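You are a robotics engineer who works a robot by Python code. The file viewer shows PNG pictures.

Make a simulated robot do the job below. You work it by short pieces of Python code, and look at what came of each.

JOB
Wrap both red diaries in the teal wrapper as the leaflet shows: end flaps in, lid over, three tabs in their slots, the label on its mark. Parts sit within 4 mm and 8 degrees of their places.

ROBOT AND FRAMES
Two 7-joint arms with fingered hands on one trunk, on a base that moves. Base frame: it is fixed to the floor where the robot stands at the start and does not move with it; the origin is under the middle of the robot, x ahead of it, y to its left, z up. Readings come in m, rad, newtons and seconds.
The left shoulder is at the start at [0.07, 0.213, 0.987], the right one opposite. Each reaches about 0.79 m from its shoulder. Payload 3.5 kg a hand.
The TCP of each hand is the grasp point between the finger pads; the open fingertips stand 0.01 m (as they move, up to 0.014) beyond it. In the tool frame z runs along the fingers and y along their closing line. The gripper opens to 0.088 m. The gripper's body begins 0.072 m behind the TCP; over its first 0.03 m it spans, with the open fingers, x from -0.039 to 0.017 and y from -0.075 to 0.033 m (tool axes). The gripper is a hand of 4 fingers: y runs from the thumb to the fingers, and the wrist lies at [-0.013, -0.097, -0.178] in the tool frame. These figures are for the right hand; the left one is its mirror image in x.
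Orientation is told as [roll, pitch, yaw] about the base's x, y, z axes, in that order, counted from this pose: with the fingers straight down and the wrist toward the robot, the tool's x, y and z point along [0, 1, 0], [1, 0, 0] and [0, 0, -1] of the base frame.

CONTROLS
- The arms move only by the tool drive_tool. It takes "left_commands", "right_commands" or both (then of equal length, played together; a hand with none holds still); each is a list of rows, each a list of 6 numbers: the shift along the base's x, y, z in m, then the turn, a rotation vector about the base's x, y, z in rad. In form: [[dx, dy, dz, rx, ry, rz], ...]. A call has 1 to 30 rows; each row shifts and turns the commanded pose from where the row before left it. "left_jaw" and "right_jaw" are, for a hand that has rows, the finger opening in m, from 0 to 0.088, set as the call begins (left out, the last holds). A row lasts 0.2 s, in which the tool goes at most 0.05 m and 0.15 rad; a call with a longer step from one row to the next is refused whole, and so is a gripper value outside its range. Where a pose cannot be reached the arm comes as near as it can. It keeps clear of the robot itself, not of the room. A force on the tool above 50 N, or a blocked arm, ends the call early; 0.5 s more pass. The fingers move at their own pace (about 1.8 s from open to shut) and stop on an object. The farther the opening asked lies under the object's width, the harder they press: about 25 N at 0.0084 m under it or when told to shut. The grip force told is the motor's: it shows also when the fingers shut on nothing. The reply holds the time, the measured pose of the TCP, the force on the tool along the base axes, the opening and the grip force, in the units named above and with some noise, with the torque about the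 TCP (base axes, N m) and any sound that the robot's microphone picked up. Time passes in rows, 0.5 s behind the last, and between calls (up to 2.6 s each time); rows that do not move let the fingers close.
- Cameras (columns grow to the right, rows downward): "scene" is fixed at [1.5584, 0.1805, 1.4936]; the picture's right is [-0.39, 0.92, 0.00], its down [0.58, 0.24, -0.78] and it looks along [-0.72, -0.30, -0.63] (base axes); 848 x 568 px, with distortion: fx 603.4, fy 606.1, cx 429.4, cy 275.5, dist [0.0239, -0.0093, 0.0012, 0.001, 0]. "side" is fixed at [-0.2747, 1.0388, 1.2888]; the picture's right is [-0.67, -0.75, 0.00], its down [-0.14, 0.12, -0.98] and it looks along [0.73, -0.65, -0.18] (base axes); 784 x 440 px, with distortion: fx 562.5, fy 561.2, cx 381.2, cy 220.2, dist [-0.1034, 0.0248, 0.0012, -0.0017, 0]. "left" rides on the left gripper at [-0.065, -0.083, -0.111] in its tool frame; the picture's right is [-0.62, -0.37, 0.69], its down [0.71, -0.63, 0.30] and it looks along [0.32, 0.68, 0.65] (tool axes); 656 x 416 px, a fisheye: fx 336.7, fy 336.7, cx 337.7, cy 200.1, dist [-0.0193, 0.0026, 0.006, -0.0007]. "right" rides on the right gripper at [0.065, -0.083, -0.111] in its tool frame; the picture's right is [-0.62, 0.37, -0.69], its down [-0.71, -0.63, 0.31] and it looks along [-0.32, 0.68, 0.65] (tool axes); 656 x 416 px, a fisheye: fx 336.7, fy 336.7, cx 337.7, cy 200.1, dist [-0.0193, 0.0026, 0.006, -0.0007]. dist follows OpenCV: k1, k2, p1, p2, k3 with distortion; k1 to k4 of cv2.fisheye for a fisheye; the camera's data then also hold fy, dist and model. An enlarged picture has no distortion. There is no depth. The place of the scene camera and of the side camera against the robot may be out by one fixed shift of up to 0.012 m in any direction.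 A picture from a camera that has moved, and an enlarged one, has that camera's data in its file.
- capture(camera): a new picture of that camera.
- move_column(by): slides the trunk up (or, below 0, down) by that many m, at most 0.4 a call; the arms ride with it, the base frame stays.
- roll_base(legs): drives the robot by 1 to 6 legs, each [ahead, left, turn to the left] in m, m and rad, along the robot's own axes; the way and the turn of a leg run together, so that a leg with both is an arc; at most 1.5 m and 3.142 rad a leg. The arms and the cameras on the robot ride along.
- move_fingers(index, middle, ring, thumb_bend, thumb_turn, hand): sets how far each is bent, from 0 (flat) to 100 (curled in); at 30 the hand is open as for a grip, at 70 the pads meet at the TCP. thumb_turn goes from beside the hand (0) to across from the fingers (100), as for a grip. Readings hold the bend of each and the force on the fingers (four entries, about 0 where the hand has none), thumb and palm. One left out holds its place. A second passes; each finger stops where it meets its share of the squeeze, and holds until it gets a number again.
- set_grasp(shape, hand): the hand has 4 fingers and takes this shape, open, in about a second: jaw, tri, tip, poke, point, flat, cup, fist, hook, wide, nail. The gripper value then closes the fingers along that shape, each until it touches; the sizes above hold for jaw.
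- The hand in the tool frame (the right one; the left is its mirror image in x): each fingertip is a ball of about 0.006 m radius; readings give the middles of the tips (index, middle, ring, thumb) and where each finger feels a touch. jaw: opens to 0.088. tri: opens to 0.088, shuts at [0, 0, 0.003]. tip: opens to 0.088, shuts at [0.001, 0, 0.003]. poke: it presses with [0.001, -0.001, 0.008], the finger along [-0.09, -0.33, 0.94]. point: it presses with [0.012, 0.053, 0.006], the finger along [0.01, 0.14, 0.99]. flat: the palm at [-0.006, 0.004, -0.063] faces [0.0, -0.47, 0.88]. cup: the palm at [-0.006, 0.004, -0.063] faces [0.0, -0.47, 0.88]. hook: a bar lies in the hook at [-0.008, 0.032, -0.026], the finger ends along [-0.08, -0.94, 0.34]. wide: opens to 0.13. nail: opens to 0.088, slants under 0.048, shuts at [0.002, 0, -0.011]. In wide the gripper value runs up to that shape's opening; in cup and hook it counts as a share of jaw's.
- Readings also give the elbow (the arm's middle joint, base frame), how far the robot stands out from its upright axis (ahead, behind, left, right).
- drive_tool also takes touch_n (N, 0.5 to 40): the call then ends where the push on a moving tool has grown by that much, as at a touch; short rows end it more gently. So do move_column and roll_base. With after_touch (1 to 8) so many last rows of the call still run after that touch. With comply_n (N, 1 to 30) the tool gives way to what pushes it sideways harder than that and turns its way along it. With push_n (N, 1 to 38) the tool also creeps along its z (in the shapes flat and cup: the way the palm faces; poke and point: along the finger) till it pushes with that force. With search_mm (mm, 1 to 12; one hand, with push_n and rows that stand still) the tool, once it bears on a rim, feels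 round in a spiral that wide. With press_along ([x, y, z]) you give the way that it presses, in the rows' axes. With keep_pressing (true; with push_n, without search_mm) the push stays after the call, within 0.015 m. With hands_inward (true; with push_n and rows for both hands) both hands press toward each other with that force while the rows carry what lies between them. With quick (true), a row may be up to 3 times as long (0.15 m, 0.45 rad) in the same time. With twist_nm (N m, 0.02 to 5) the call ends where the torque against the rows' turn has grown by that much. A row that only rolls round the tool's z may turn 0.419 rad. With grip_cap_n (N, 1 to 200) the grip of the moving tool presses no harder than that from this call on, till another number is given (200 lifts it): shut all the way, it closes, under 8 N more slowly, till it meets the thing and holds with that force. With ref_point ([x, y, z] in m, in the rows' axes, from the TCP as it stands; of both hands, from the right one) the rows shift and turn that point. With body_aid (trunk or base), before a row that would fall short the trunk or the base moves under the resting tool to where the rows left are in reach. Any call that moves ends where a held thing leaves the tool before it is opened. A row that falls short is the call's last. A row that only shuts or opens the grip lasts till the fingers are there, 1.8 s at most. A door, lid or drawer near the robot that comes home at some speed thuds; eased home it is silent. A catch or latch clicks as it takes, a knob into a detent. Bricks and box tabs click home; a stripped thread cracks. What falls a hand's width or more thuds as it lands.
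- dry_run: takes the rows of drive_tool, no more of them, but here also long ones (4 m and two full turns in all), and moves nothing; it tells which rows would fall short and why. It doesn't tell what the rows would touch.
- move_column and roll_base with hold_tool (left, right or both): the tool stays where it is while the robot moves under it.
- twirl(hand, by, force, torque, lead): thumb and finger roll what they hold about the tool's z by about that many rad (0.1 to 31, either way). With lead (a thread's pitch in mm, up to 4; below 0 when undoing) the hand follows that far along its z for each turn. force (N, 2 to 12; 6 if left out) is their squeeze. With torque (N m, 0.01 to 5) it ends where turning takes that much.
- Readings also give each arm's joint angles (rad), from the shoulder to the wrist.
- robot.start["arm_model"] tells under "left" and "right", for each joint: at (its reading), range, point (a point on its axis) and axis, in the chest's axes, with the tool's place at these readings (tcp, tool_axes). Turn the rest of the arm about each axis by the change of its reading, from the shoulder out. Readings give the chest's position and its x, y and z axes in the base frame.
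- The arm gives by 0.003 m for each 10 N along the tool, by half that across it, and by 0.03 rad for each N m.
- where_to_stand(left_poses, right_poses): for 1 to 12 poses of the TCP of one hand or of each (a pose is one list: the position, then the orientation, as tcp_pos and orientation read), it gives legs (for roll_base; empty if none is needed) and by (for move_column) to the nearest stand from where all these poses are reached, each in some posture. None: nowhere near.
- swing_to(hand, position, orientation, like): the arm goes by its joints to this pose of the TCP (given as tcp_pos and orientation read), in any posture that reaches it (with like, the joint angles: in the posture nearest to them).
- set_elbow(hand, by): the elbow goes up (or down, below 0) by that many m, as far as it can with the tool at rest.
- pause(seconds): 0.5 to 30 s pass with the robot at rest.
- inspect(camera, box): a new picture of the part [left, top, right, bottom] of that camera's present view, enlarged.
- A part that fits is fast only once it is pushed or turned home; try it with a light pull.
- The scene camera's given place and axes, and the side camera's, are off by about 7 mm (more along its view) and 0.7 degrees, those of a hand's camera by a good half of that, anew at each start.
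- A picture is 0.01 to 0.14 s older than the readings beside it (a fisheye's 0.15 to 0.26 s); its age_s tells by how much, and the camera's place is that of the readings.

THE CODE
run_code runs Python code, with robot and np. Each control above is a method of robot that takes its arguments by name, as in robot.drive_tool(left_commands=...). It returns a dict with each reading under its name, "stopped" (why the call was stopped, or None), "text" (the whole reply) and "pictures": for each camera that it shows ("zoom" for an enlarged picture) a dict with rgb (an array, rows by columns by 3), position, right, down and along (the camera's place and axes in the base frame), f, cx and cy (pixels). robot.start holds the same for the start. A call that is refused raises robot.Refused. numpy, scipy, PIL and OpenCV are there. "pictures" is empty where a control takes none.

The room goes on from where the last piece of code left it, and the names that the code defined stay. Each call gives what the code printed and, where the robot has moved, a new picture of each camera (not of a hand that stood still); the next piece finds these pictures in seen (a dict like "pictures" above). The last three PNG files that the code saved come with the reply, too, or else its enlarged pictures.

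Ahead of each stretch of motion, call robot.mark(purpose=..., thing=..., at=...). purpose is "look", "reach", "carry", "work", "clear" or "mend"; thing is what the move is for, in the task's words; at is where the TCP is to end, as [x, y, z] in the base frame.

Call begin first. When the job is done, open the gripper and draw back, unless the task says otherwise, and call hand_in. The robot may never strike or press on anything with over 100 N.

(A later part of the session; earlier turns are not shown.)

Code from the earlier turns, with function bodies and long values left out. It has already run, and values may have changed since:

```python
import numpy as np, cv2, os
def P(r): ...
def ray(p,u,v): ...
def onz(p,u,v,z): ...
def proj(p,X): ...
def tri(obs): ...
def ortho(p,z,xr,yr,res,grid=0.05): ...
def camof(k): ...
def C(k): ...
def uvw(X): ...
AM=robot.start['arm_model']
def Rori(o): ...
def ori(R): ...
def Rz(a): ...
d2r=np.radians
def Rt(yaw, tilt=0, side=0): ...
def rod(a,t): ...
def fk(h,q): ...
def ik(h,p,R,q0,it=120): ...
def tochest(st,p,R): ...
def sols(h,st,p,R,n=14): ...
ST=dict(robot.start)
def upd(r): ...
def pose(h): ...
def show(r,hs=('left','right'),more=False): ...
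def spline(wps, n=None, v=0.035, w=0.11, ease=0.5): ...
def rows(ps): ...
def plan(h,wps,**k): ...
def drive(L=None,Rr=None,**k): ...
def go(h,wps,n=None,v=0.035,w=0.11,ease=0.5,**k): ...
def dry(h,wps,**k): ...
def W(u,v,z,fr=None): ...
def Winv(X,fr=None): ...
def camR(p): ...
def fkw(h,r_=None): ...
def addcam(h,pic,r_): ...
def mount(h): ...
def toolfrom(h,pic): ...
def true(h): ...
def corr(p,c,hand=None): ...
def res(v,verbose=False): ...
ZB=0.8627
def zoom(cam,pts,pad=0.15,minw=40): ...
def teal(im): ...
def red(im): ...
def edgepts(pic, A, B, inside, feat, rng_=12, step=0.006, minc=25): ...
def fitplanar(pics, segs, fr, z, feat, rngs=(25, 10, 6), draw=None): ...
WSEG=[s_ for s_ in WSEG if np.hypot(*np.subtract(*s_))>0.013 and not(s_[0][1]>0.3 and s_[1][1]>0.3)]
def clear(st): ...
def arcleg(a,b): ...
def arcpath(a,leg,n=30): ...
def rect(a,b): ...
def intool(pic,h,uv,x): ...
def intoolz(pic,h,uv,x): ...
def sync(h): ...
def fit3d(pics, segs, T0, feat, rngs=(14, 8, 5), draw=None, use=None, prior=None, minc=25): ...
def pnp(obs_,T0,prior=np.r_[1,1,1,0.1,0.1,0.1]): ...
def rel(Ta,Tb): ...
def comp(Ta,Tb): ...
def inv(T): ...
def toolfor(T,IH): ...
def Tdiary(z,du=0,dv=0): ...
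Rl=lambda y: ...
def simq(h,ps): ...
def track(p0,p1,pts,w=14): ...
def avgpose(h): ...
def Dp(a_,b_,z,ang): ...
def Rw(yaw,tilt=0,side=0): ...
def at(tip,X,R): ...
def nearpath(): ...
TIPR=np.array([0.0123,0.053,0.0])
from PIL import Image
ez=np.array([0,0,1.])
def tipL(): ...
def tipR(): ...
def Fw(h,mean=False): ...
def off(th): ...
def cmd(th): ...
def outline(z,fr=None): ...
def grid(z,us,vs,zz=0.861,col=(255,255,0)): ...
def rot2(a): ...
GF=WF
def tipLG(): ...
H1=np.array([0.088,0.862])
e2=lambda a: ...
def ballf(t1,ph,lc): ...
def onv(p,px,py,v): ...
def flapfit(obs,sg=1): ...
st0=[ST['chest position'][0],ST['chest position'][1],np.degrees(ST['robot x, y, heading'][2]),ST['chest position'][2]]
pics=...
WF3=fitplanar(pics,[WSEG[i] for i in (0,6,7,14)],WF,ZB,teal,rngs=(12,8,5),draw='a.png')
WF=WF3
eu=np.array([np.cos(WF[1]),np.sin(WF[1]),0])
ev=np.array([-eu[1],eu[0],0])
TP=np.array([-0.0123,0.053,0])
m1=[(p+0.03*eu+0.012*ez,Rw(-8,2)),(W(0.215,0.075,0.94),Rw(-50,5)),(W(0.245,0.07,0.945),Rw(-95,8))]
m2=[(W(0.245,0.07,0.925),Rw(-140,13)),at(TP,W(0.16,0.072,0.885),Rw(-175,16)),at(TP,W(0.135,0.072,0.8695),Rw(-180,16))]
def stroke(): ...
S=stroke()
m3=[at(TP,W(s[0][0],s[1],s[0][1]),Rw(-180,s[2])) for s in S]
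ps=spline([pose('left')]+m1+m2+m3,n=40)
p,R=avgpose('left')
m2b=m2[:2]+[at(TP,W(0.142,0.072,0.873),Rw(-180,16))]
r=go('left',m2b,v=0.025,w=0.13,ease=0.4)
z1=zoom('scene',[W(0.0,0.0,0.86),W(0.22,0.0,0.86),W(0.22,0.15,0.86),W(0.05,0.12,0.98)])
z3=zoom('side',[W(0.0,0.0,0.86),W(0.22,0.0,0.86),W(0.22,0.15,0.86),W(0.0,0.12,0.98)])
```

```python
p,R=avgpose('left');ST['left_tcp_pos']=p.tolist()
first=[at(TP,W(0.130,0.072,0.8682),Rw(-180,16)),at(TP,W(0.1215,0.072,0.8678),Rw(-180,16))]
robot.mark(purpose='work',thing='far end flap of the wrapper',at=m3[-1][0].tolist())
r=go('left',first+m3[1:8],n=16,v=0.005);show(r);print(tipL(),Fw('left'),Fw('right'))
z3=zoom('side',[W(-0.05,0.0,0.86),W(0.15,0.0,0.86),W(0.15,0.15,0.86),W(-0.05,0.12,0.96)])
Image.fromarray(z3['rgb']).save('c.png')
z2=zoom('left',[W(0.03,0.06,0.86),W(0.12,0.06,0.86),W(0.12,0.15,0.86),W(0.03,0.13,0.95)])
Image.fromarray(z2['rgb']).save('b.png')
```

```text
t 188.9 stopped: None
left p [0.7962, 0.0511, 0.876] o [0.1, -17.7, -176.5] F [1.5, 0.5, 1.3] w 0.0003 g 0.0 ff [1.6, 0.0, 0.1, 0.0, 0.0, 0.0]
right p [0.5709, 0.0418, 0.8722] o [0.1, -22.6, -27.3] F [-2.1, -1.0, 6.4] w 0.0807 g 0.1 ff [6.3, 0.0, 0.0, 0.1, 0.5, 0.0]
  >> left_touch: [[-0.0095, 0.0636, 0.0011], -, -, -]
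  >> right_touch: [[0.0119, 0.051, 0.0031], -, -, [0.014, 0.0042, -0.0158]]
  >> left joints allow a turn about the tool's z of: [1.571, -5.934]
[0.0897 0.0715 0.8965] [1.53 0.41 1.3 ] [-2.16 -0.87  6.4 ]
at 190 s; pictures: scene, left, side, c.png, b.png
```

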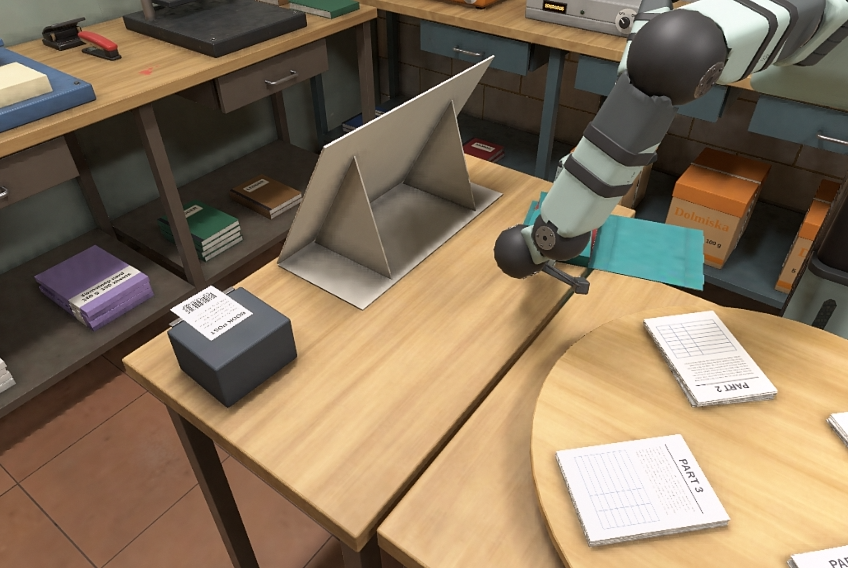

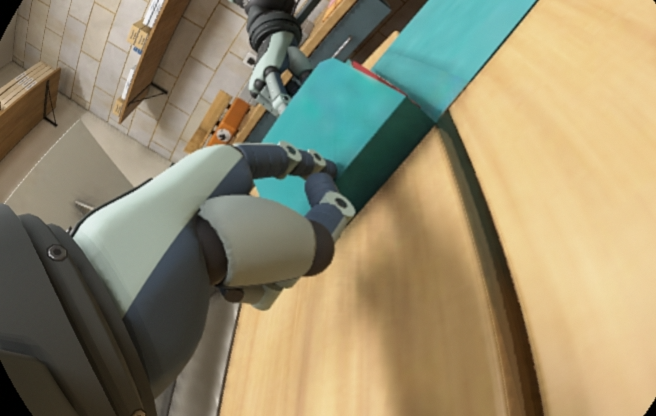

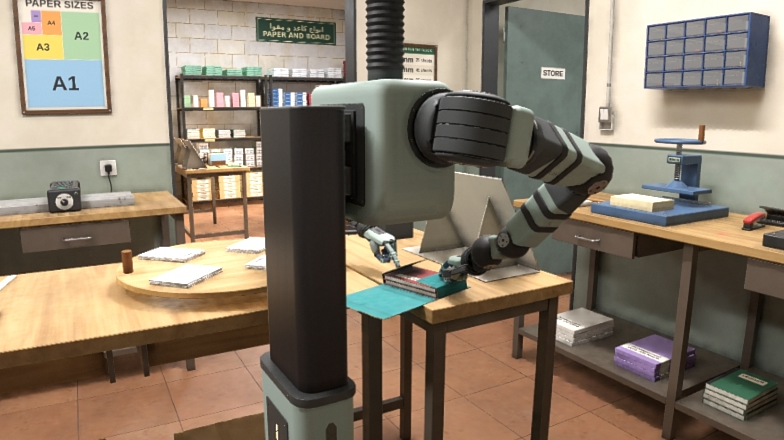

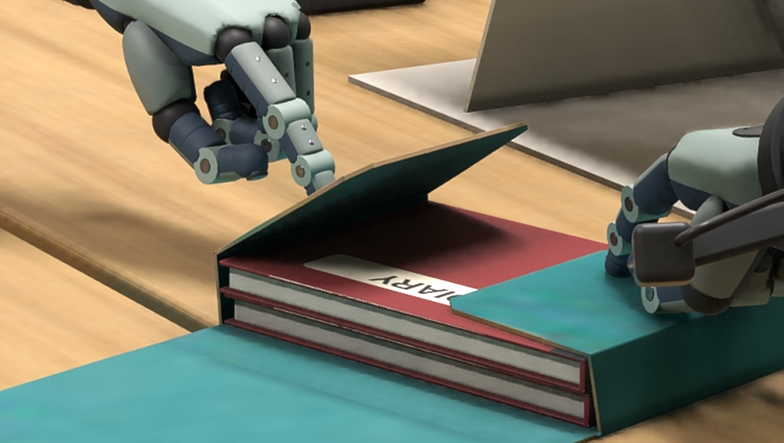

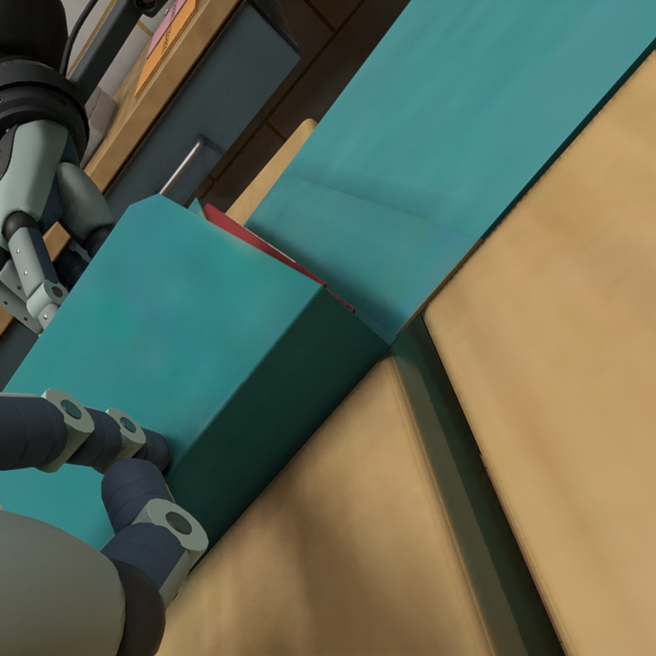

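```python
def setWF(f):
    global WF,eu,ev
    print('WF shift',Winv(np.r_[f[0],0])[:2],round(np.degrees(f[1]-WF[1]),2));WF=f;eu=np.array([np.cos(WF[1]),np.sin(WF[1]),0]);ev=np.array([-eu[1],eu[0],0])
LSEG=[((0.088,0.17),(0.0878,0.3103)),((-0.0878,0.3103),(-0.088,0.2)),((0.04,0.3103),(0.018,0.3103)),((-0.018,0.3103),(-0.04,0.3103))]
pics=[zoom('scene',[W(-0.09,0.16,0.86),W(0.09,0.16,0.86),W(0.09,0.32,0.86),W(-0.09,0.32,0.86)]),zoom('scene',[W(-0.09,0.0,0.86),W(-0.02,0.0,0.86),W(-0.09,0.03,0.86)])]
f=fitplanar(pics[:1],LSEG,WF,ZB,teal,rngs=(14,8,5),draw='a.png');print(Winv(np.r_[f[0],0]),np.degrees(f[1]-WF[1]),Winv(W(0,0.07,0,f)))
print(ST['left_fingertips'],tipR())
```

```text
fit [ 0.6526 -0.018 ] 3.48 n 47 med 0.14 per edge {0: (23, -0.0), 1: (18, 0.0), 2: (3, -0.2), 3: (3, 0.2)}
[-0.0031 -0.0008  0.    ] 0.11031221802918928 [-0.0032  0.0692  0.    ]
[[-0.0124, 0.0579, -0.0029], [0.0087, -0.0063, -0.0476], [0.0209, -0.0083, -0.0524], [-0.0147, 0.026, -0.0217]] [-0.0331  0.0491  0.8922]
at 190 s; pictures: a.png
```

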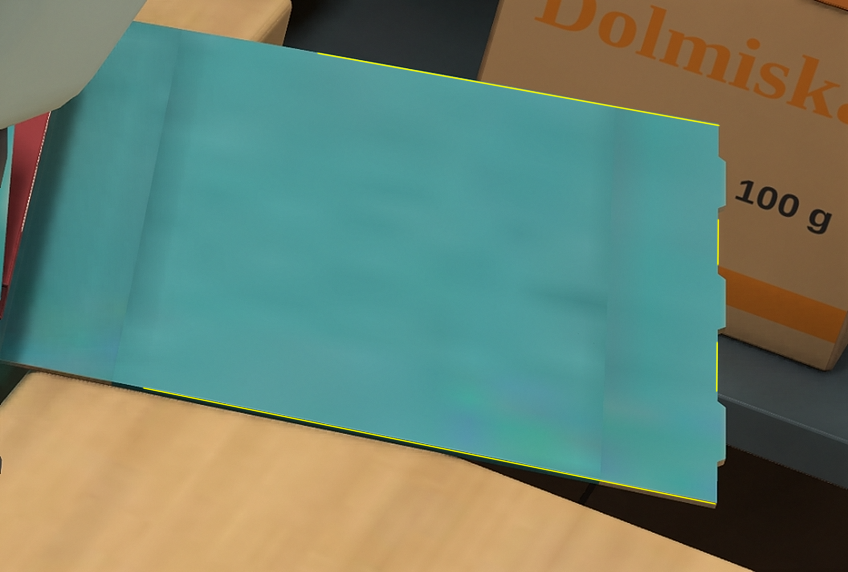

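```python
setWF(f)
p,R=avgpose('left');ST['left_tcp_pos']=p.tolist();print(Winv(p+R@TP))
S2=[((0.084,0.8935),0.071,18.5),((0.072,0.8935),0.069,19.5),((0.055,0.8925),0.062,20.5),((0.03,0.8925),0.050,21),((0.0,0.895),0.039,23),((-0.013,0.8948),0.035,23.5),((-0.024,0.8928),0.033,23.8)]
m4=[at(TP,W(s[0][0],s[1],s[0][1]),Rw(-180,s[2])) for s in S2]
L=plan('left',m4,n=14,v=0.01);print(robot.dry_run(left_commands=L)['text'])
r=drive(L=L);show(r);print(tipL(),Fw('left'),Fw('right'),ST['left_fingertips'][0])
z3=zoom('side',[W(-0.11,0.0,0.86),W(0.12,0.0,0.86),W(0.12,0.15,0.86),W(-0.11,0.14,0.96)])
Image.fromarray(z3['rgb']).save('c.png')
z2=zoom('left',[W(-0.05,0.03,0.88),W(0.1,0.03,0.86),W(0.1,0.15,0.86),W(-0.05,0.13,0.92)])
Image.fromarray(z2['rgb']).save('b.png')
```

```text
WF shift [-0.0031 -0.0008] 0.11
[0.0966 0.0724 0.893 ]
every row is in reach
left fingertips at the last pose, as now bent (base frame): [[0.628, 0.013, 0.891], [0.701, -0.002, 0.912], [0.706, -0.015, 0.916], [0.66, 0.018, 0.901]]
t 193.5 stopped: None
left p [0.6749, 0.0042, 0.8725] o [-0.1, -23.7, -176.7] F [0.2, 0.3, 1.3] w 0.0003 g 0.0 ff [1.6, 0.0, 0.0, 0.1, 0.4, 0.1]
right p [0.5711, 0.0422, 0.8724] o [0.2, -22.4, -27.3] F [-1.6, 0.4, 7.9] w 0.0807 g 0.0 ff [5.8, 0.0, 0.0, 0.0, 1.3, 0.1]
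  >> left_touch: [[-0.0124, 0.0511, 0.0039], -, -, [-0.0141, 0.0053, -0.0168]]
  >> right_touch: [[0.012, 0.0501, 0.0031], -, -, [0.0134, 0.004, -0.0163]]
  >> left joints allow a turn about the tool's z of: [1.92, -1.92]
[-0.0254  0.0332  0.893 ] [0.22 0.29 1.3 ] [-1.57  0.5   7.9 ] [-0.0126, 0.0532, 0.0001]
at 193 s; pictures: scene, right, left, side, c.png, b.png
```

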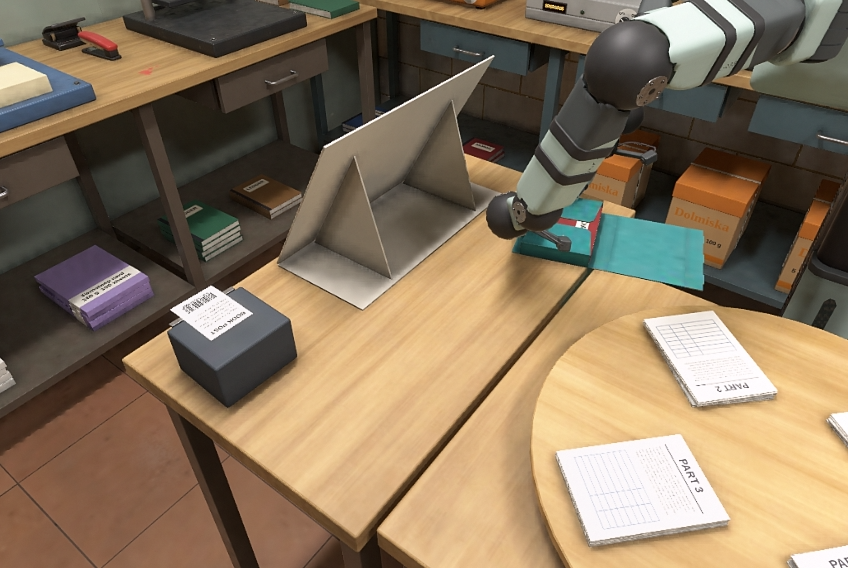

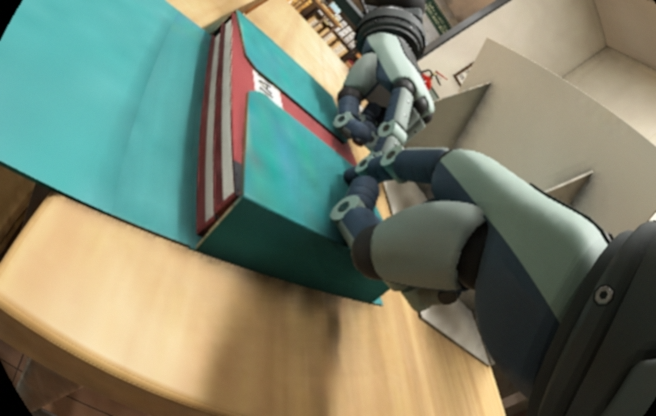

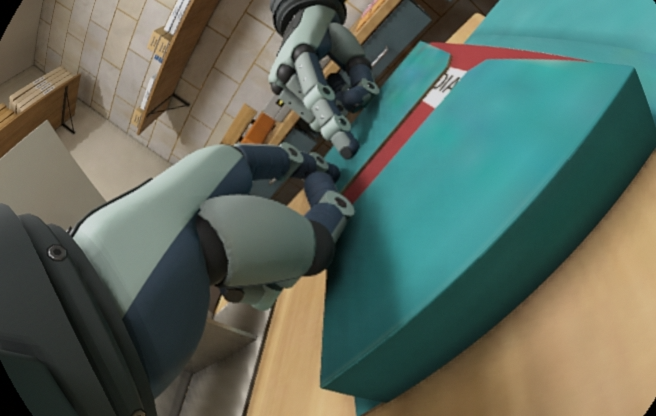

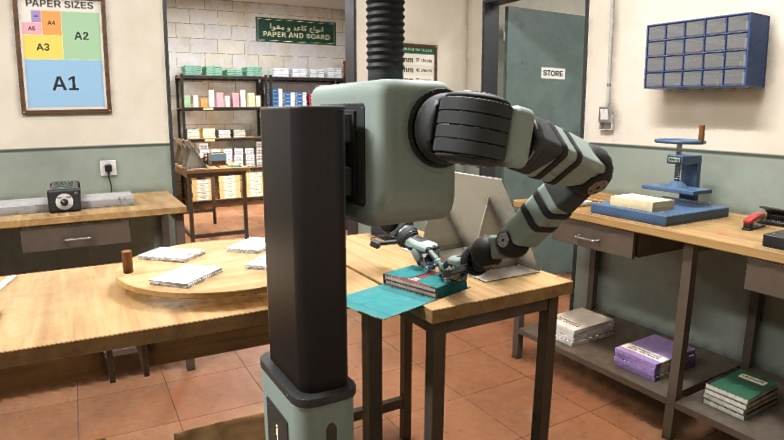

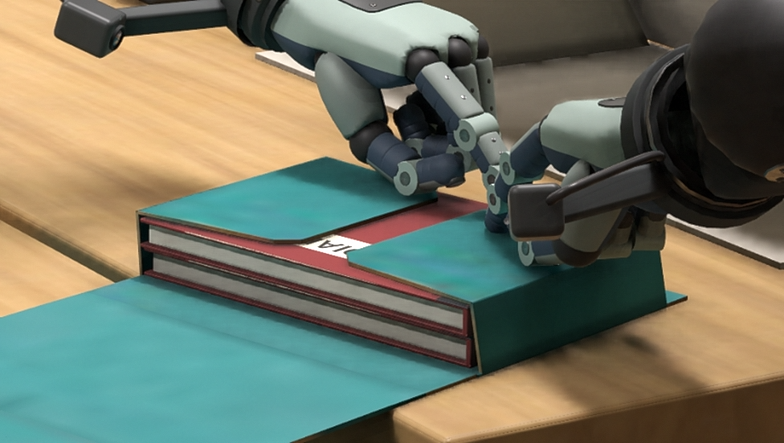

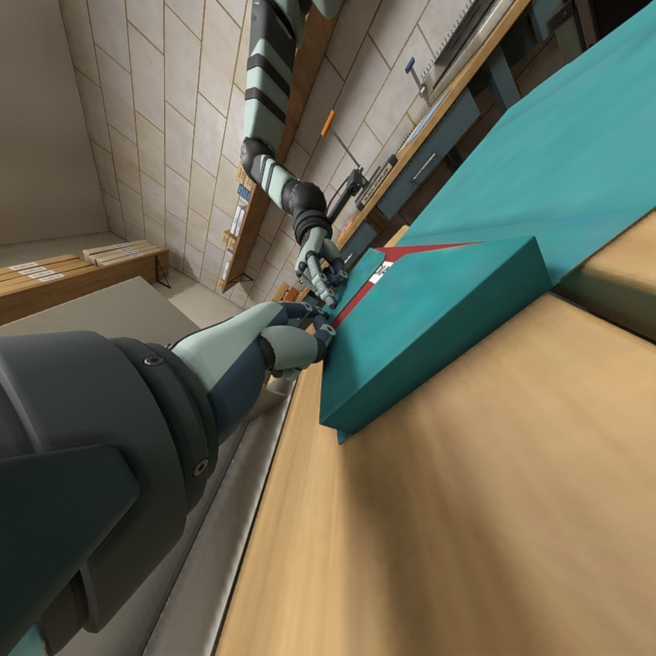

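```python
HB=np.array([0.1315,0.862]);LW=0.0295
def lidball(t1,ph,lc,tl,yw=-10,ins=0.018):
    n=e2(ph+90);dz=ins*np.tan(d2r(82-tl));dv=-ins*np.tan(d2r(yw))
    o=max(0.006,dv*n[0]+dz*n[1]+0.0075)+0.0008
    c=HB+LW*e2(t1)+lc*e2(ph)-o*n
    return at(TIPR,W(-0.088+ins,c[0],c[1]),Rw(yw,tl))
p,R=avgpose('right');ST['right_tcp_pos']=p.tolist();t0=Winv(p+R@TIPR);print(t0)
ap=[at(TIPR,W(t0[0]-0.008,t0[1]+0.004,0.907),Rw(-30,23)),at(TIPR,W(-0.095,0.13,0.925),Rw(-22,30)),at(TIPR,W(-0.122,0.235,0.895),Rw(-13,43)),at(TIPR,W(-0.118,0.26,0.85),Rw(-10,50)),at(TIPR,W(-0.10,0.261,0.836),Rw(-10,50)),at(TIPR,W(-0.072,0.261,0.835),Rw(-10,50))]
lp=[lidball(*s) for s in [(0,0,0.100,50),(8,14,0.101,50),(20,31,0.102,49),(38,48,0.102,47),(56,66,0.102,44),(74,84,0.102,41),(90,100,0.102,38),(91,112,0.102,36),(91,125,0.102,34)]]
lp2=[lidball(*s) for s in [(91,135,0.102,33),(91,150,0.103,31),(91,165,0.104,28),(91,178,0.105,25)]]
print([Winv(a+b@TIPR).tolist() for a,b in lp+lp2])
ps=spline([pose('right')]+ap+lp+lp2,n=40)
for i,(q,e,pts) in enumerate(simq('right',ps)):
    if i%4==0:print(i,q.round(2),round(e,4),Winv(pts[3],GF),Winv(pts[5],GF))
print(robot.dry_run(right_commands=plan('right',ap,n=16))['text'])
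print(robot.dry_run(right_commands=plan('right',ap+lp,n=30))['text'])
print(Winv(W(-0.156,0.1665,0.86,GF)))
```

```text
[-0.0293  0.0501  0.8924]
[[-0.07, 0.261, 0.8425], [-0.07, 0.2632, 0.8726], [-0.07, 0.2552, 0.9103], [-0.07, 0.2337, 0.9463], [-0.07, 0.1996, 0.9751], [-0.07, 0.1571, 0.9911], [-0.07, 0.1205, 0.9931], [-0.07, 0.0991, 0.9886], [-0.07, 0.0781, 0.9789], [-0.07, 0.0637, 0.9684], [-0.07, 0.0452, 0.9489], [-0.07, 0.0323, 0.925], [-0.07, 0.0263, 0.902]]
0 [ 1.4  -0.04  0.77  1.64 -0.3   0.41 -1.59] 0.0 [-0.4564  0.0282  1.1921] [-0.2399  0.071   0.9995]
4 [ 1.45  0.07  0.72  1.78 -0.41  0.37 -1.69] 0.0 [-0.4883  0.0218  1.2063] [-0.2774  0.0719  1.0124]
8 [ 1.43  0.22  0.6   1.94 -0.62  0.26 -1.96] 0.0 [-0.5362  0.0252  1.1987] [-0.3406  0.0959  1.0038]
12 [ 1.24  0.32  0.47  1.94 -0.84  0.01 -2.24] 0.0 [-0.569   0.0484  1.1469] [-0.3942  0.1387  0.9524]
16 [ 0.91  0.29  0.48  1.53 -0.99 -0.34 -2.24] 0.0 [-0.5622  0.0992  1.0668] [-0.4102  0.1643  0.8539]
20 [ 0.9   0.19  0.52  1.57 -0.95 -0.23 -2.27] 0.0 [-0.5333  0.0976  1.0618] [-0.365   0.1824  0.8662]
24 [ 1.19  0.22  0.52  1.92 -0.87 -0.05 -2.27] 0.0 [-0.5394  0.0492  1.1326] [-0.3557  0.1553  0.9567]
28 [ 1.46  0.21  0.61  1.97 -0.71  0.02 -2.01] 0.0 [-0.5324  0.0228  1.2082] [-0.3324  0.0918  1.022 ]
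32 [ 1.57  0.14  0.67  1.77 -0.57 -0.07 -1.75] 0.0 [-0.512   0.0169  1.2419] [-0.3044  0.0228  1.0444]
36 [ 1.51  0.06  0.68  1.49 -0.5  -0.19 -1.64] 0.0 [-0.4863  0.019   1.224 ] [-0.2833 -0.0234  1.0233]
40 [ 1.45 -0.02  0.66  1.31 -0.43 -0.25 -1.61] 0.0 [-0.4637  0.0241  1.2056] [-0.269  -0.0391  0.9997]
every row is in reach
right fingertips at the last pose, as now bent (base frame): [[0.566, 0.238, 0.831], [0.489, 0.228, 0.818], [0.484, 0.215, 0.819], [0.532, 0.246, 0.826]]
every row is in reach
right fingertips at the last pose, as now bent (base frame): [[0.579, 0.056, 0.975], [0.502, 0.045, 0.983], [0.496, 0.033, 0.985], [0.544, 0.064, 0.979]]
[-0.11    0.1978  0.86  ]
at 193 s; pictures: scene, side
```

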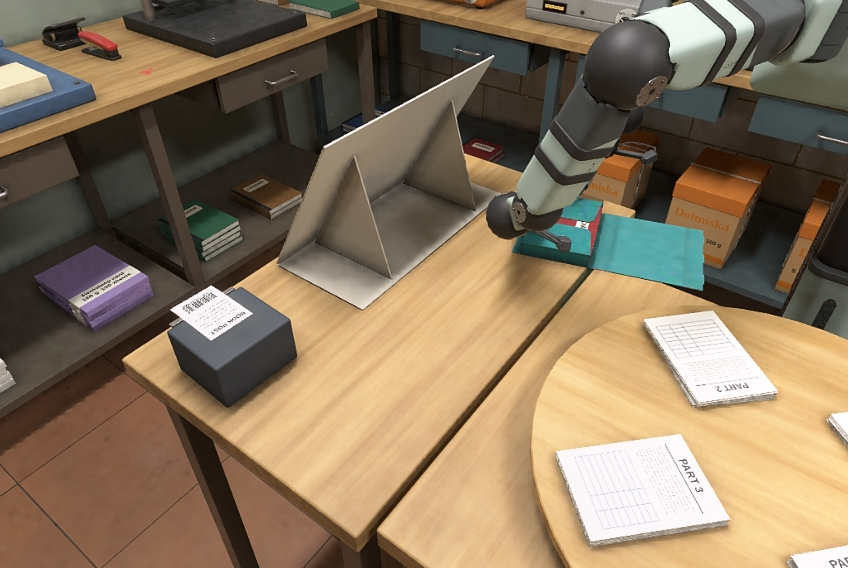

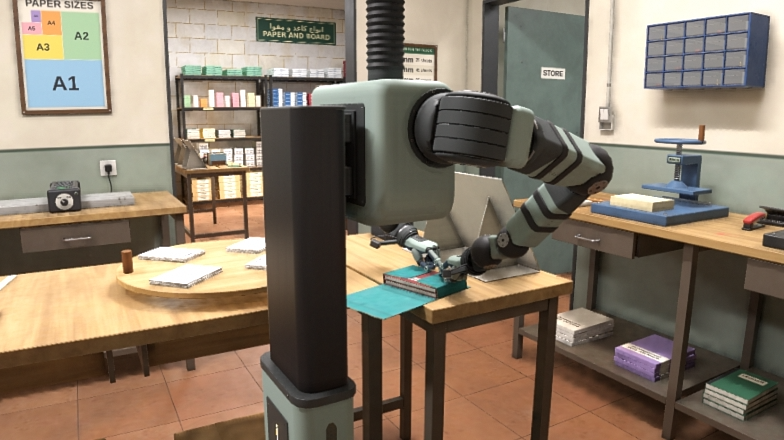

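```python
robot.mark(purpose='reach',thing='lid of the wrapper',at=ap[-1][0].tolist())
Rr=[[0]*6]+plan('right',ap,n=15,v=0.03)
r=drive(L=[[0,0,-0.0015,0,0,0]],Rr=Rr);show(r);print(tipR(),tipL(),Fw('left'),Fw('right'))
z3=zoom('side',[W(-0.16,0.0,0.86),W(0.12,0.0,0.86),W(0.1,0.3,0.86),W(-0.16,0.3,0.82),W(-0.11,0.14,0.93)])
Image.fromarray(z3['rgb']).save('c.png')
z1=zoom('scene',[W(-0.14,0.2,0.86),W(-0.05,0.2,0.86),W(-0.05,0.32,0.86),W(-0.14,0.32,0.86)])
Image.fromarray(z1['rgb']).save('a.png')
```

```text
t 197.7 stopped: None
left p [0.6755, 0.0029, 0.871] o [0.1, -23.8, -176.7] F [0.0, -0.5, 4.9] w 0.0003 g 0.0 ff [2.1, 0.1, 0.1, 0.1, 2.2, 0.0]
right p [0.5306, 0.2305, 0.7916] o [-0.6, -49.4, -6.1] F [-0.3, 1.0, 0.6] w 0.0807 g 0.1 ff [0.0, 0.1, 0.0, 0.0, 0.1, 0.0]
  >> left_touch: [[-0.0115, 0.0514, 0.0042], -, -, [-0.014, 0.004, -0.0172]]
  >> left joints allow a turn about the tool's z of: [1.92, -1.92]
  >> right joints allow a turn about the tool's z of: [3.665, -1.396]
[-0.0724  0.262   0.8313] [-0.025  0.032  0.892] [-0.03 -0.5   4.9 ] [-0.24  1.02  0.6 ]
at 198 s; pictures: scene, right, side, c.png, a.png
```

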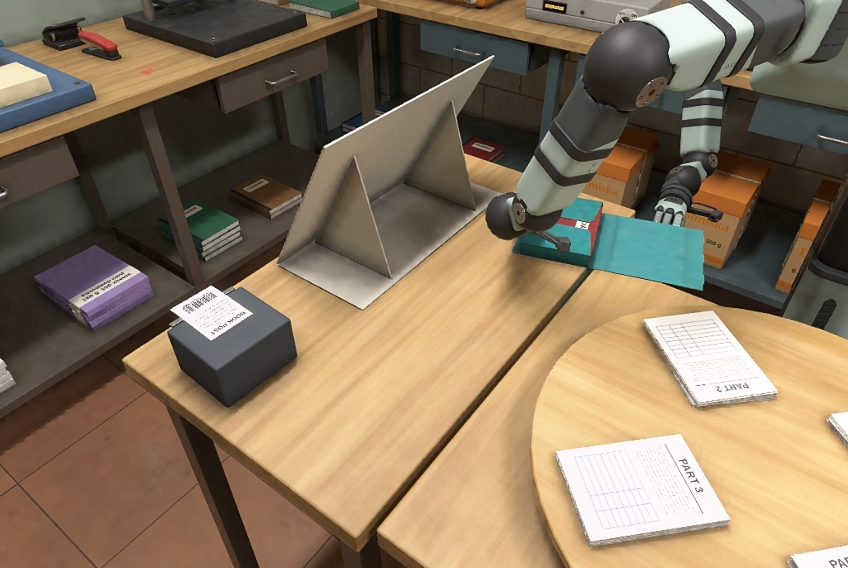

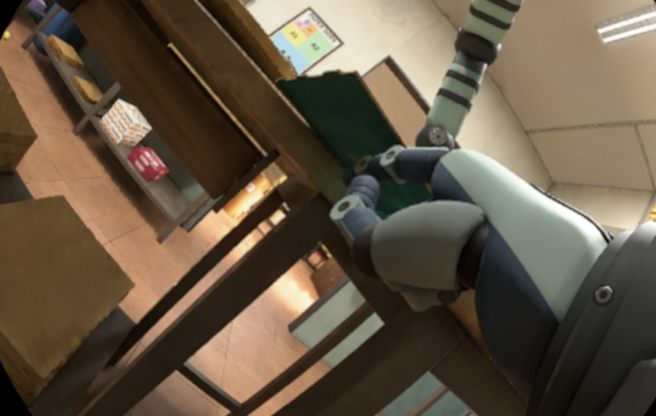

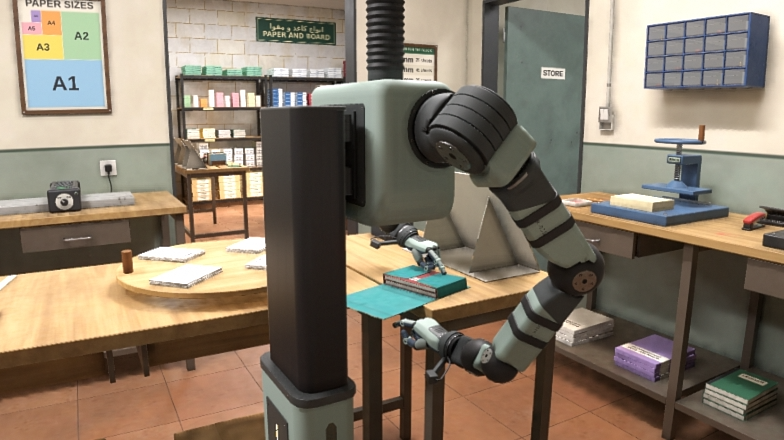

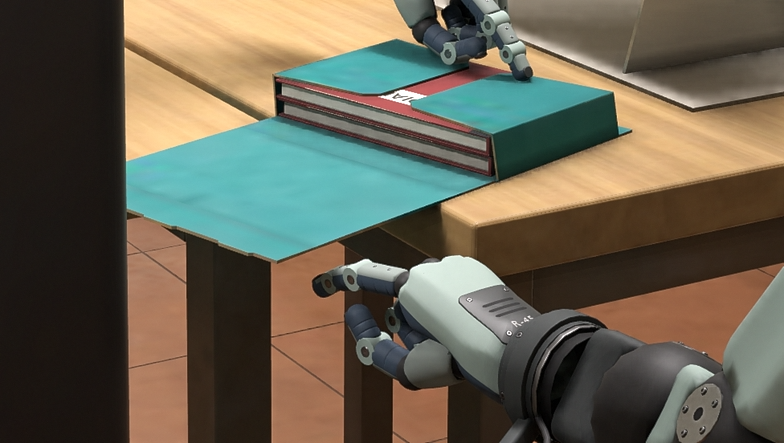

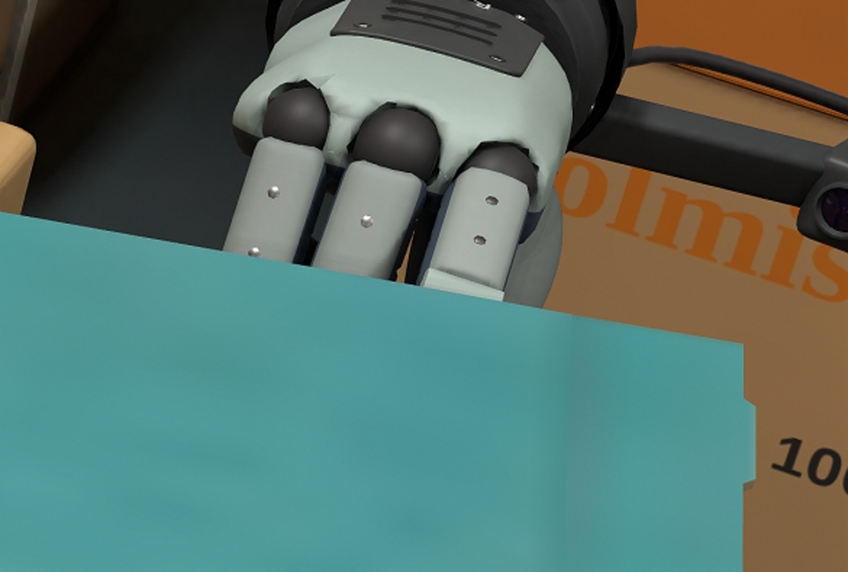

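```python
p,R=avgpose('right');ST['right_tcp_pos']=p.tolist()
robot.mark(purpose='work',thing='lid of the wrapper',at=lp2[-1][0].tolist())
r=drive(L=[[0,0,-0.001,0,0,0]],Rr=plan('right',lp[:5],n=11,v=0.015,ease=0.4));show(r);print(tipR(),Fw('left'),Fw('right'))
z3=zoom('side',[W(-0.16,0.0,0.86),W(0.12,0.0,0.86),W(0.1,0.25,0.86),W(-0.16,0.25,0.86),W(-0.11,0.2,1.02)])
Image.fromarray(z3['rgb']).save('c.png')
z2=zoom('left',[W(0.088,0.1,0.86),W(0.088,0.22,0.86),W(0.088,0.2,0.95),W(-0.088,0.13,0.95)])
Image.fromarray(z2['rgb']).save('b.png')
```

```text
t 200.4 stopped: None
left p [0.6749, 0.0035, 0.8706] o [0.1, -23.9, -176.7] F [-0.7, -0.8, 7.4] w 0.0807 g 0.0 ff [1.7, 0.0, 0.0, 0.0, 4.8, 0.0]
right p [0.5326, 0.1703, 0.9379] o [0.2, -44.2, -6.7] F [-0.1, 0.5, 0.1] w 0.0807 g 0.0 ff [0.5, 0.0, 0.0, 0.0, 0.0, 0.0]
  >> left_touch: [[-0.012, 0.0501, 0.0028], -, -, [-0.0139, 0.0031, -0.017]]
  >> right_touch: [[0.0072, 0.0517, -0.0195], -, -, -]
  >> left joints allow a turn about the tool's z of: [1.92, -1.92]
  >> right joints allow a turn about the tool's z of: [1.571, -1.745]
[-0.0709  0.2011  0.9769] [-0.75 -0.76  7.4 ] [-0.07  0.51  0.1 ]
at 200 s; pictures: scene, right, left, side, c.png, b.png
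```

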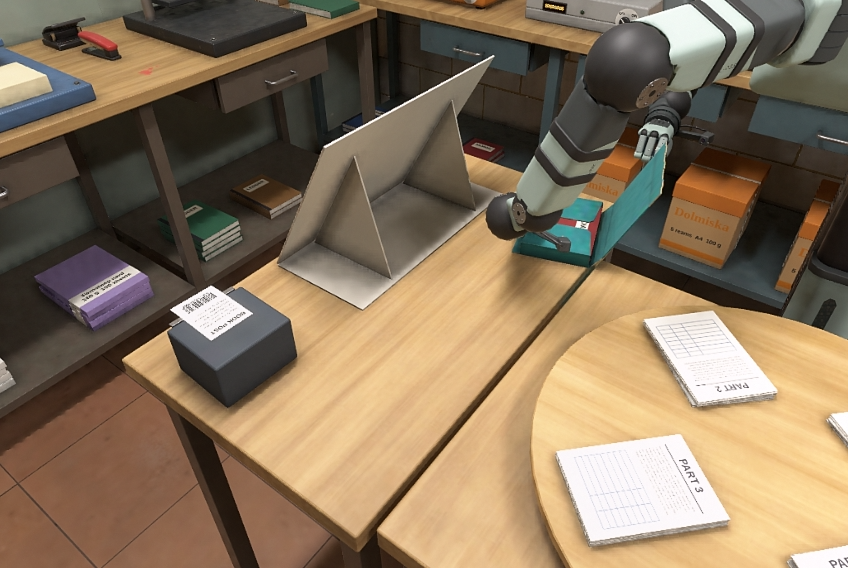

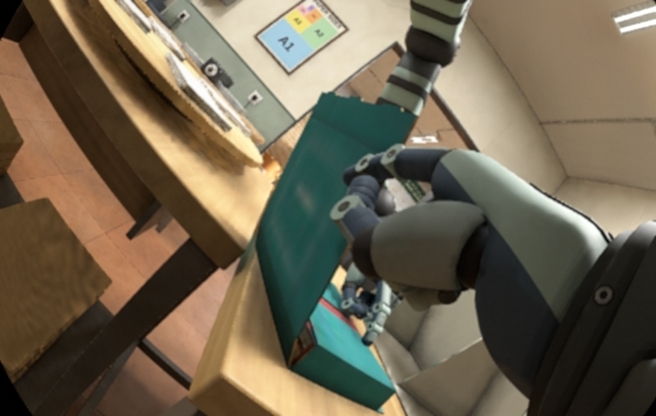

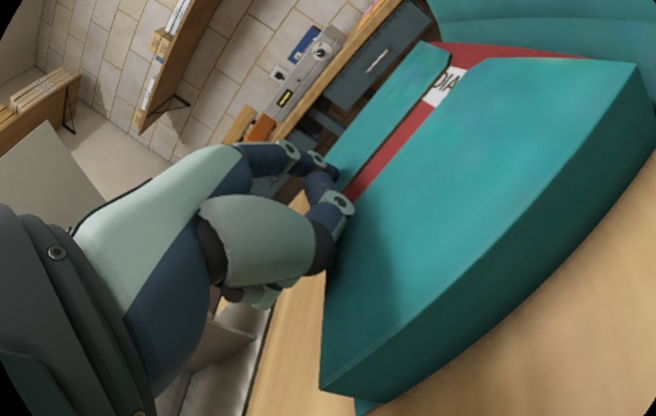

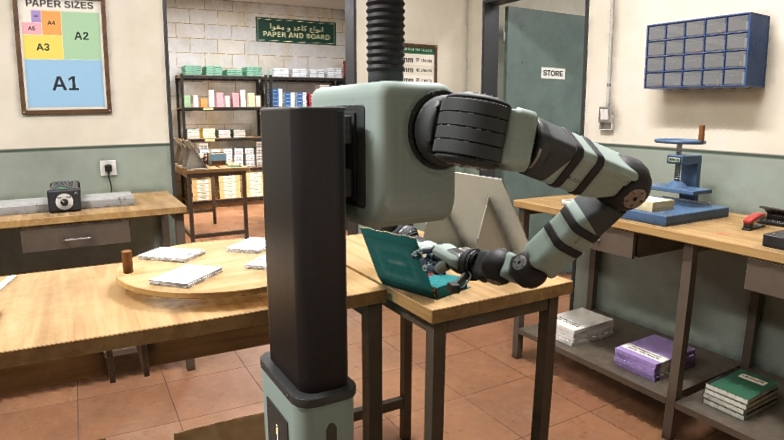

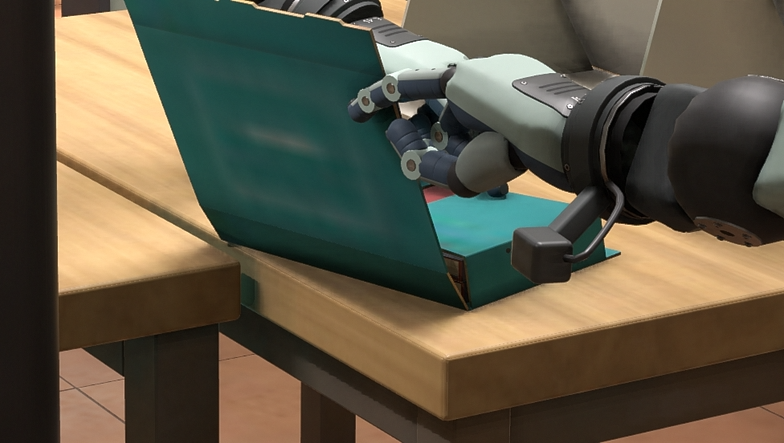

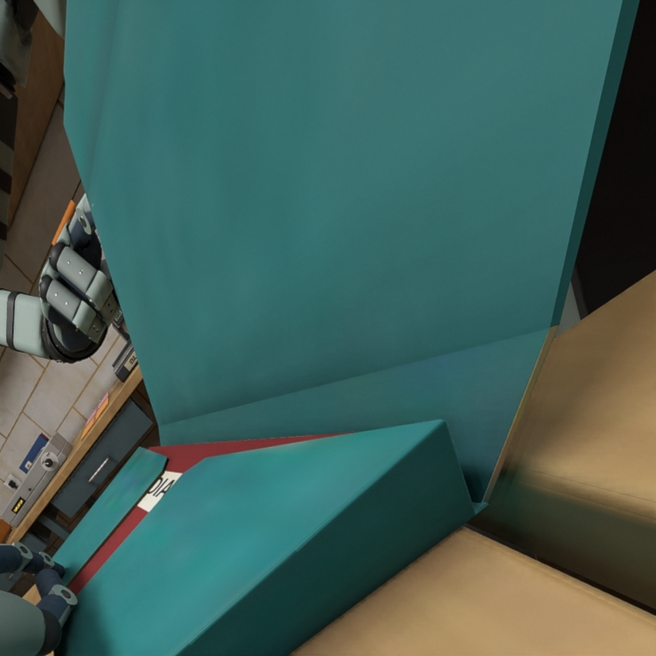

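```python
zm=zoom('side',[W(-0.088,0.15,0.885),W(0.088,0.15,0.885),W(0.088,0.2,1.0),W(-0.088,0.2,1.0)]);zmr=zoom('right',[W(-0.06,0.15,0.885),W(0.088,0.15,0.885),W(0.088,0.2,1.0),W(-0.06,0.2,1.0)])
p,R=avgpose('right');ST['right_tcp_pos']=p.tolist()
r=drive(Rr=plan('right',lp[5:],n=10,v=0.015,ease=0.4));show(r);print(tipR(),Fw('left'),Fw('right'))
z3=zoom('side',[W(-0.16,0.0,0.86),W(0.12,0.0,0.86),W(0.1,0.15,0.86),W(-0.16,0.15,0.86),W(-0.11,0.06,1.02)])
Image.fromarray(z3['rgb']).save('c.png')
z2=zoom('right',[W(-0.088,0.0,0.86),W(-0.088,0.15,0.86),W(0.088,0.13,0.89),W(-0.088,0.05,1.0)])
Image.fromarray(z2['rgb']).save('b.png')
```

```text
t 202.9 stopped: None
left p [0.6752, 0.0035, 0.8706] o [0.1, -23.9, -176.6] F [-0.5, -0.5, 7.7] w 0.0807 g 0.1 ff [1.8, 0.0, 0.0, 0.1, 4.7, 0.1]
right p [0.5336, 0.0495, 0.9477] o [0.1, -33.9, -6.2] F [0.2, 0.0, 0.2] w 0.0 g 0.0 ff [0.8, 0.0, 0.0, 0.1, 0.0, 0.1]
  >> left_touch: [[-0.0115, 0.051, 0.0046], -, -, [-0.0146, 0.0045, -0.0169]]
  >> right_touch: [[0.0078, 0.0505, 0.0032], -, -, -]
  >> right joints allow a turn about the tool's z of: [1.396, -1.571]
[-0.0714  0.0787  0.9782] [-0.53 -0.47  7.7 ] [ 0.2  -0.01  0.2 ]
at 203 s; pictures: scene, right, side, c.png, b.png
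```

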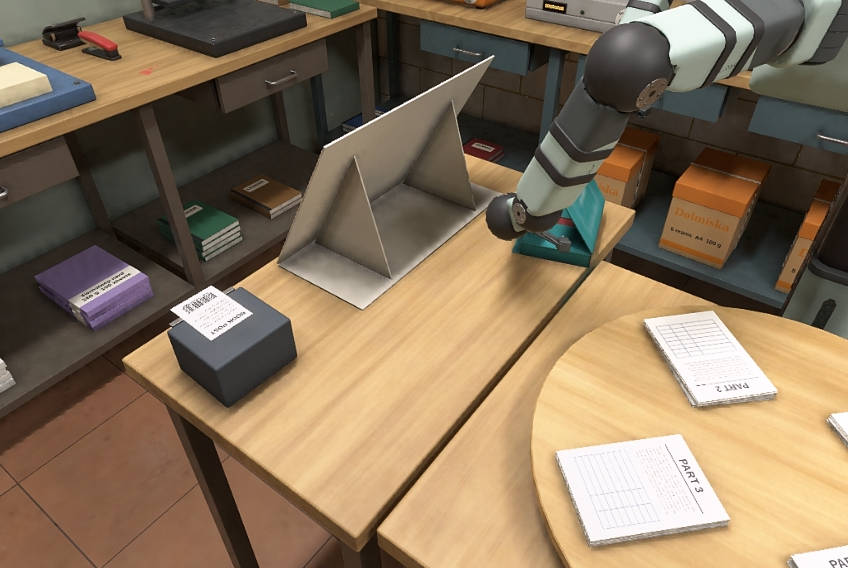

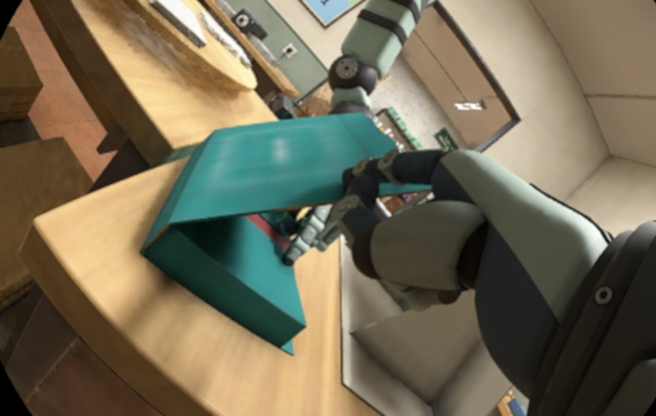

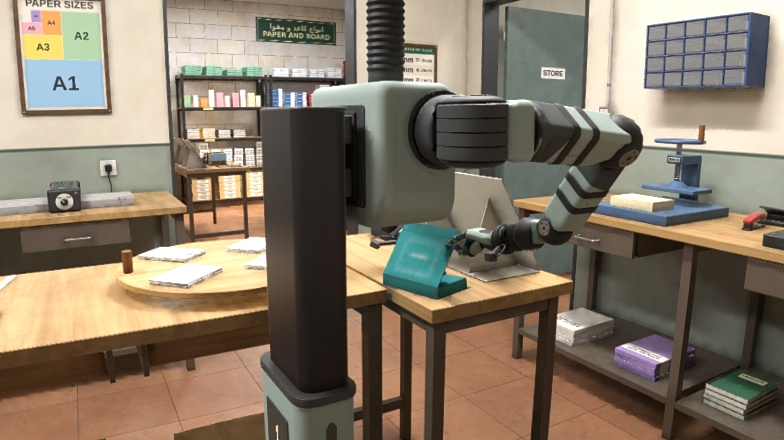

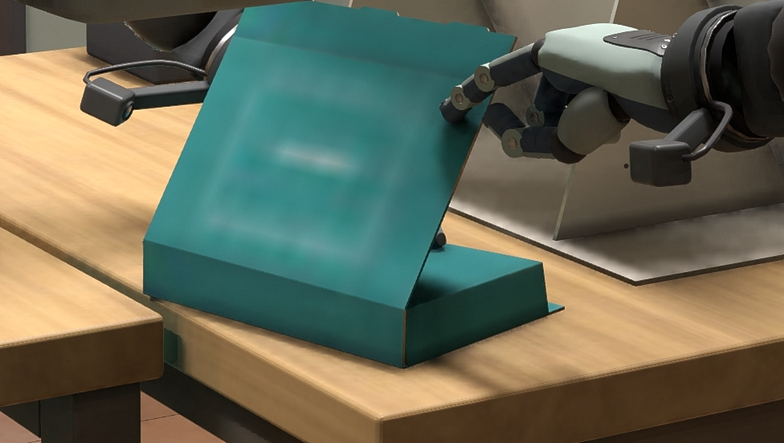

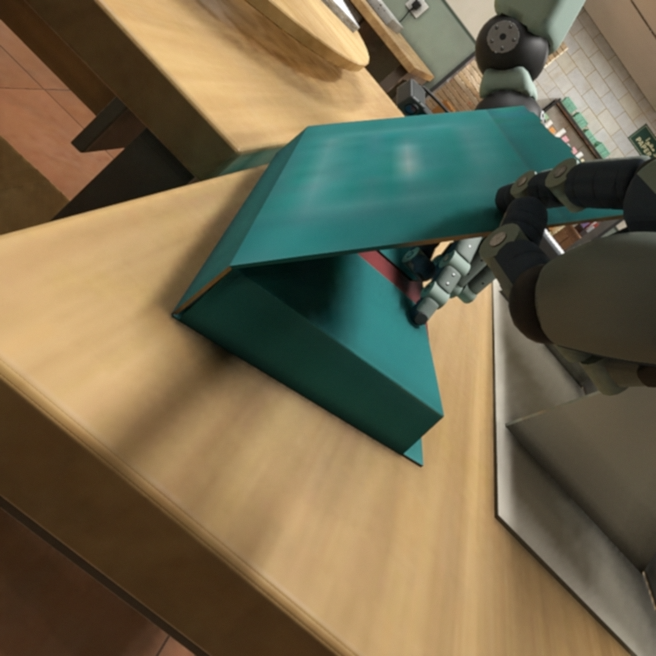

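```python
for h in('left','right'):p,R=avgpose(h);ST[h+'_tcp_pos']=p.tolist()
lw=[at(TP,W(-0.025,0.026,0.897),Rw(-180,23.5)),at(TP,W(-0.02,0.002,0.903),Rw(-185,22)),at(TP,W(-0.004,-0.03,0.911),Rw(-195,19)),at(TP,W(0.005,-0.04,0.914),Rw(-198,18))]
L=plan('left',lw,n=9,v=0.02)
Rr=[[0]*6]*3+plan('right',lp2,n=12,v=0.015,ease=0.7)
print(robot.dry_run(left_commands=L+[[0]*6]*6,right_commands=Rr)['text'])
for X in (lw[-1][0]+lw[-1][1]@np.array(t) for t in ([0.039,0.03,-0.03],[0.039,0.04,-0.07],[0.053,-0.06,-0.11],[0.013,-0.097,-0.178])):print(Winv(X,GF))
r=drive(L=L,Rr=Rr);show(r);print(tipR(),tipL(),Fw('left'),Fw('right'))
z3=zoom('side',[W(-0.12,-0.03,0.86),W(0.12,-0.03,0.86),W(0.1,0.15,0.86),W(-0.12,0.15,0.86),W(-0.11,0.06,0.95)])
Image.fromarray(z3['rgb']).save('c.png')
z2=zoom('right',[W(-0.088,0.0,0.86),W(-0.088,0.15,0.86),W(0.088,0.13,0.89),W(-0.088,0.0,0.91)])
Image.fromarray(z2['rgb']).save('b.png')
z1=zoom('left',[W(0.088,-0.02,0.86),W(0.088,0.15,0.86),W(-0.088,0.13,0.89),W(0.088,-0.02,0.91)])
Image.fromarray(z1['rgb']).save('a.png')
```

```text
every row is in reach
left fingertips at the last pose, as now bent (base frame): [[0.66, -0.057, 0.911], [0.724, -0.094, 0.938], [0.724, -0.108, 0.943], [0.693, -0.063, 0.924]]
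right fingertips at the last pose, as now bent (base frame): [[0.581, 0.003, 0.901], [0.506, -0.008, 0.92], [0.501, -0.02, 0.923], [0.548, 0.01, 0.911]]
[ 0.0597 -0.0739  0.9354]
[ 0.0626 -0.0739  0.9766]
[ 0.1702 -0.0871  0.9837]
[ 0.2261 -0.0467  1.0369]
t 206.4 stopped: None
left p [0.7053, -0.0817, 0.8948] o [0.0, -17.7, 165.7] F [0.2, 0.2, 0.3] w 0.0807 g 0.1 ff [0.1, 0.1, 0.0, 0.1, 0.1, 0.0]
right p [0.5328, -0.0039, 0.8782] o [0.3, -25.0, -7.3] F [-1.3, 0.2, 0.8] w 0.0 g 0.1 ff [0.5, 0.0, 0.0, 0.1, 0.0, 0.0]
  >> right_touch: [[0.0109, 0.0505, 0.0046], -, -, -]
  >> left joints allow a turn about the tool's z of: [1.745, -6.283]
  >> right joints allow a turn about the tool's z of: [2.094, -1.396]
[-0.0695  0.0235  0.8998] [ 0.0053 -0.0411  0.9094] [0.21 0.19 0.3 ] [-1.29  0.28  0.8 ]
at 206 s; pictures: scene, right, left, side, c.png, b.png, a.png
```

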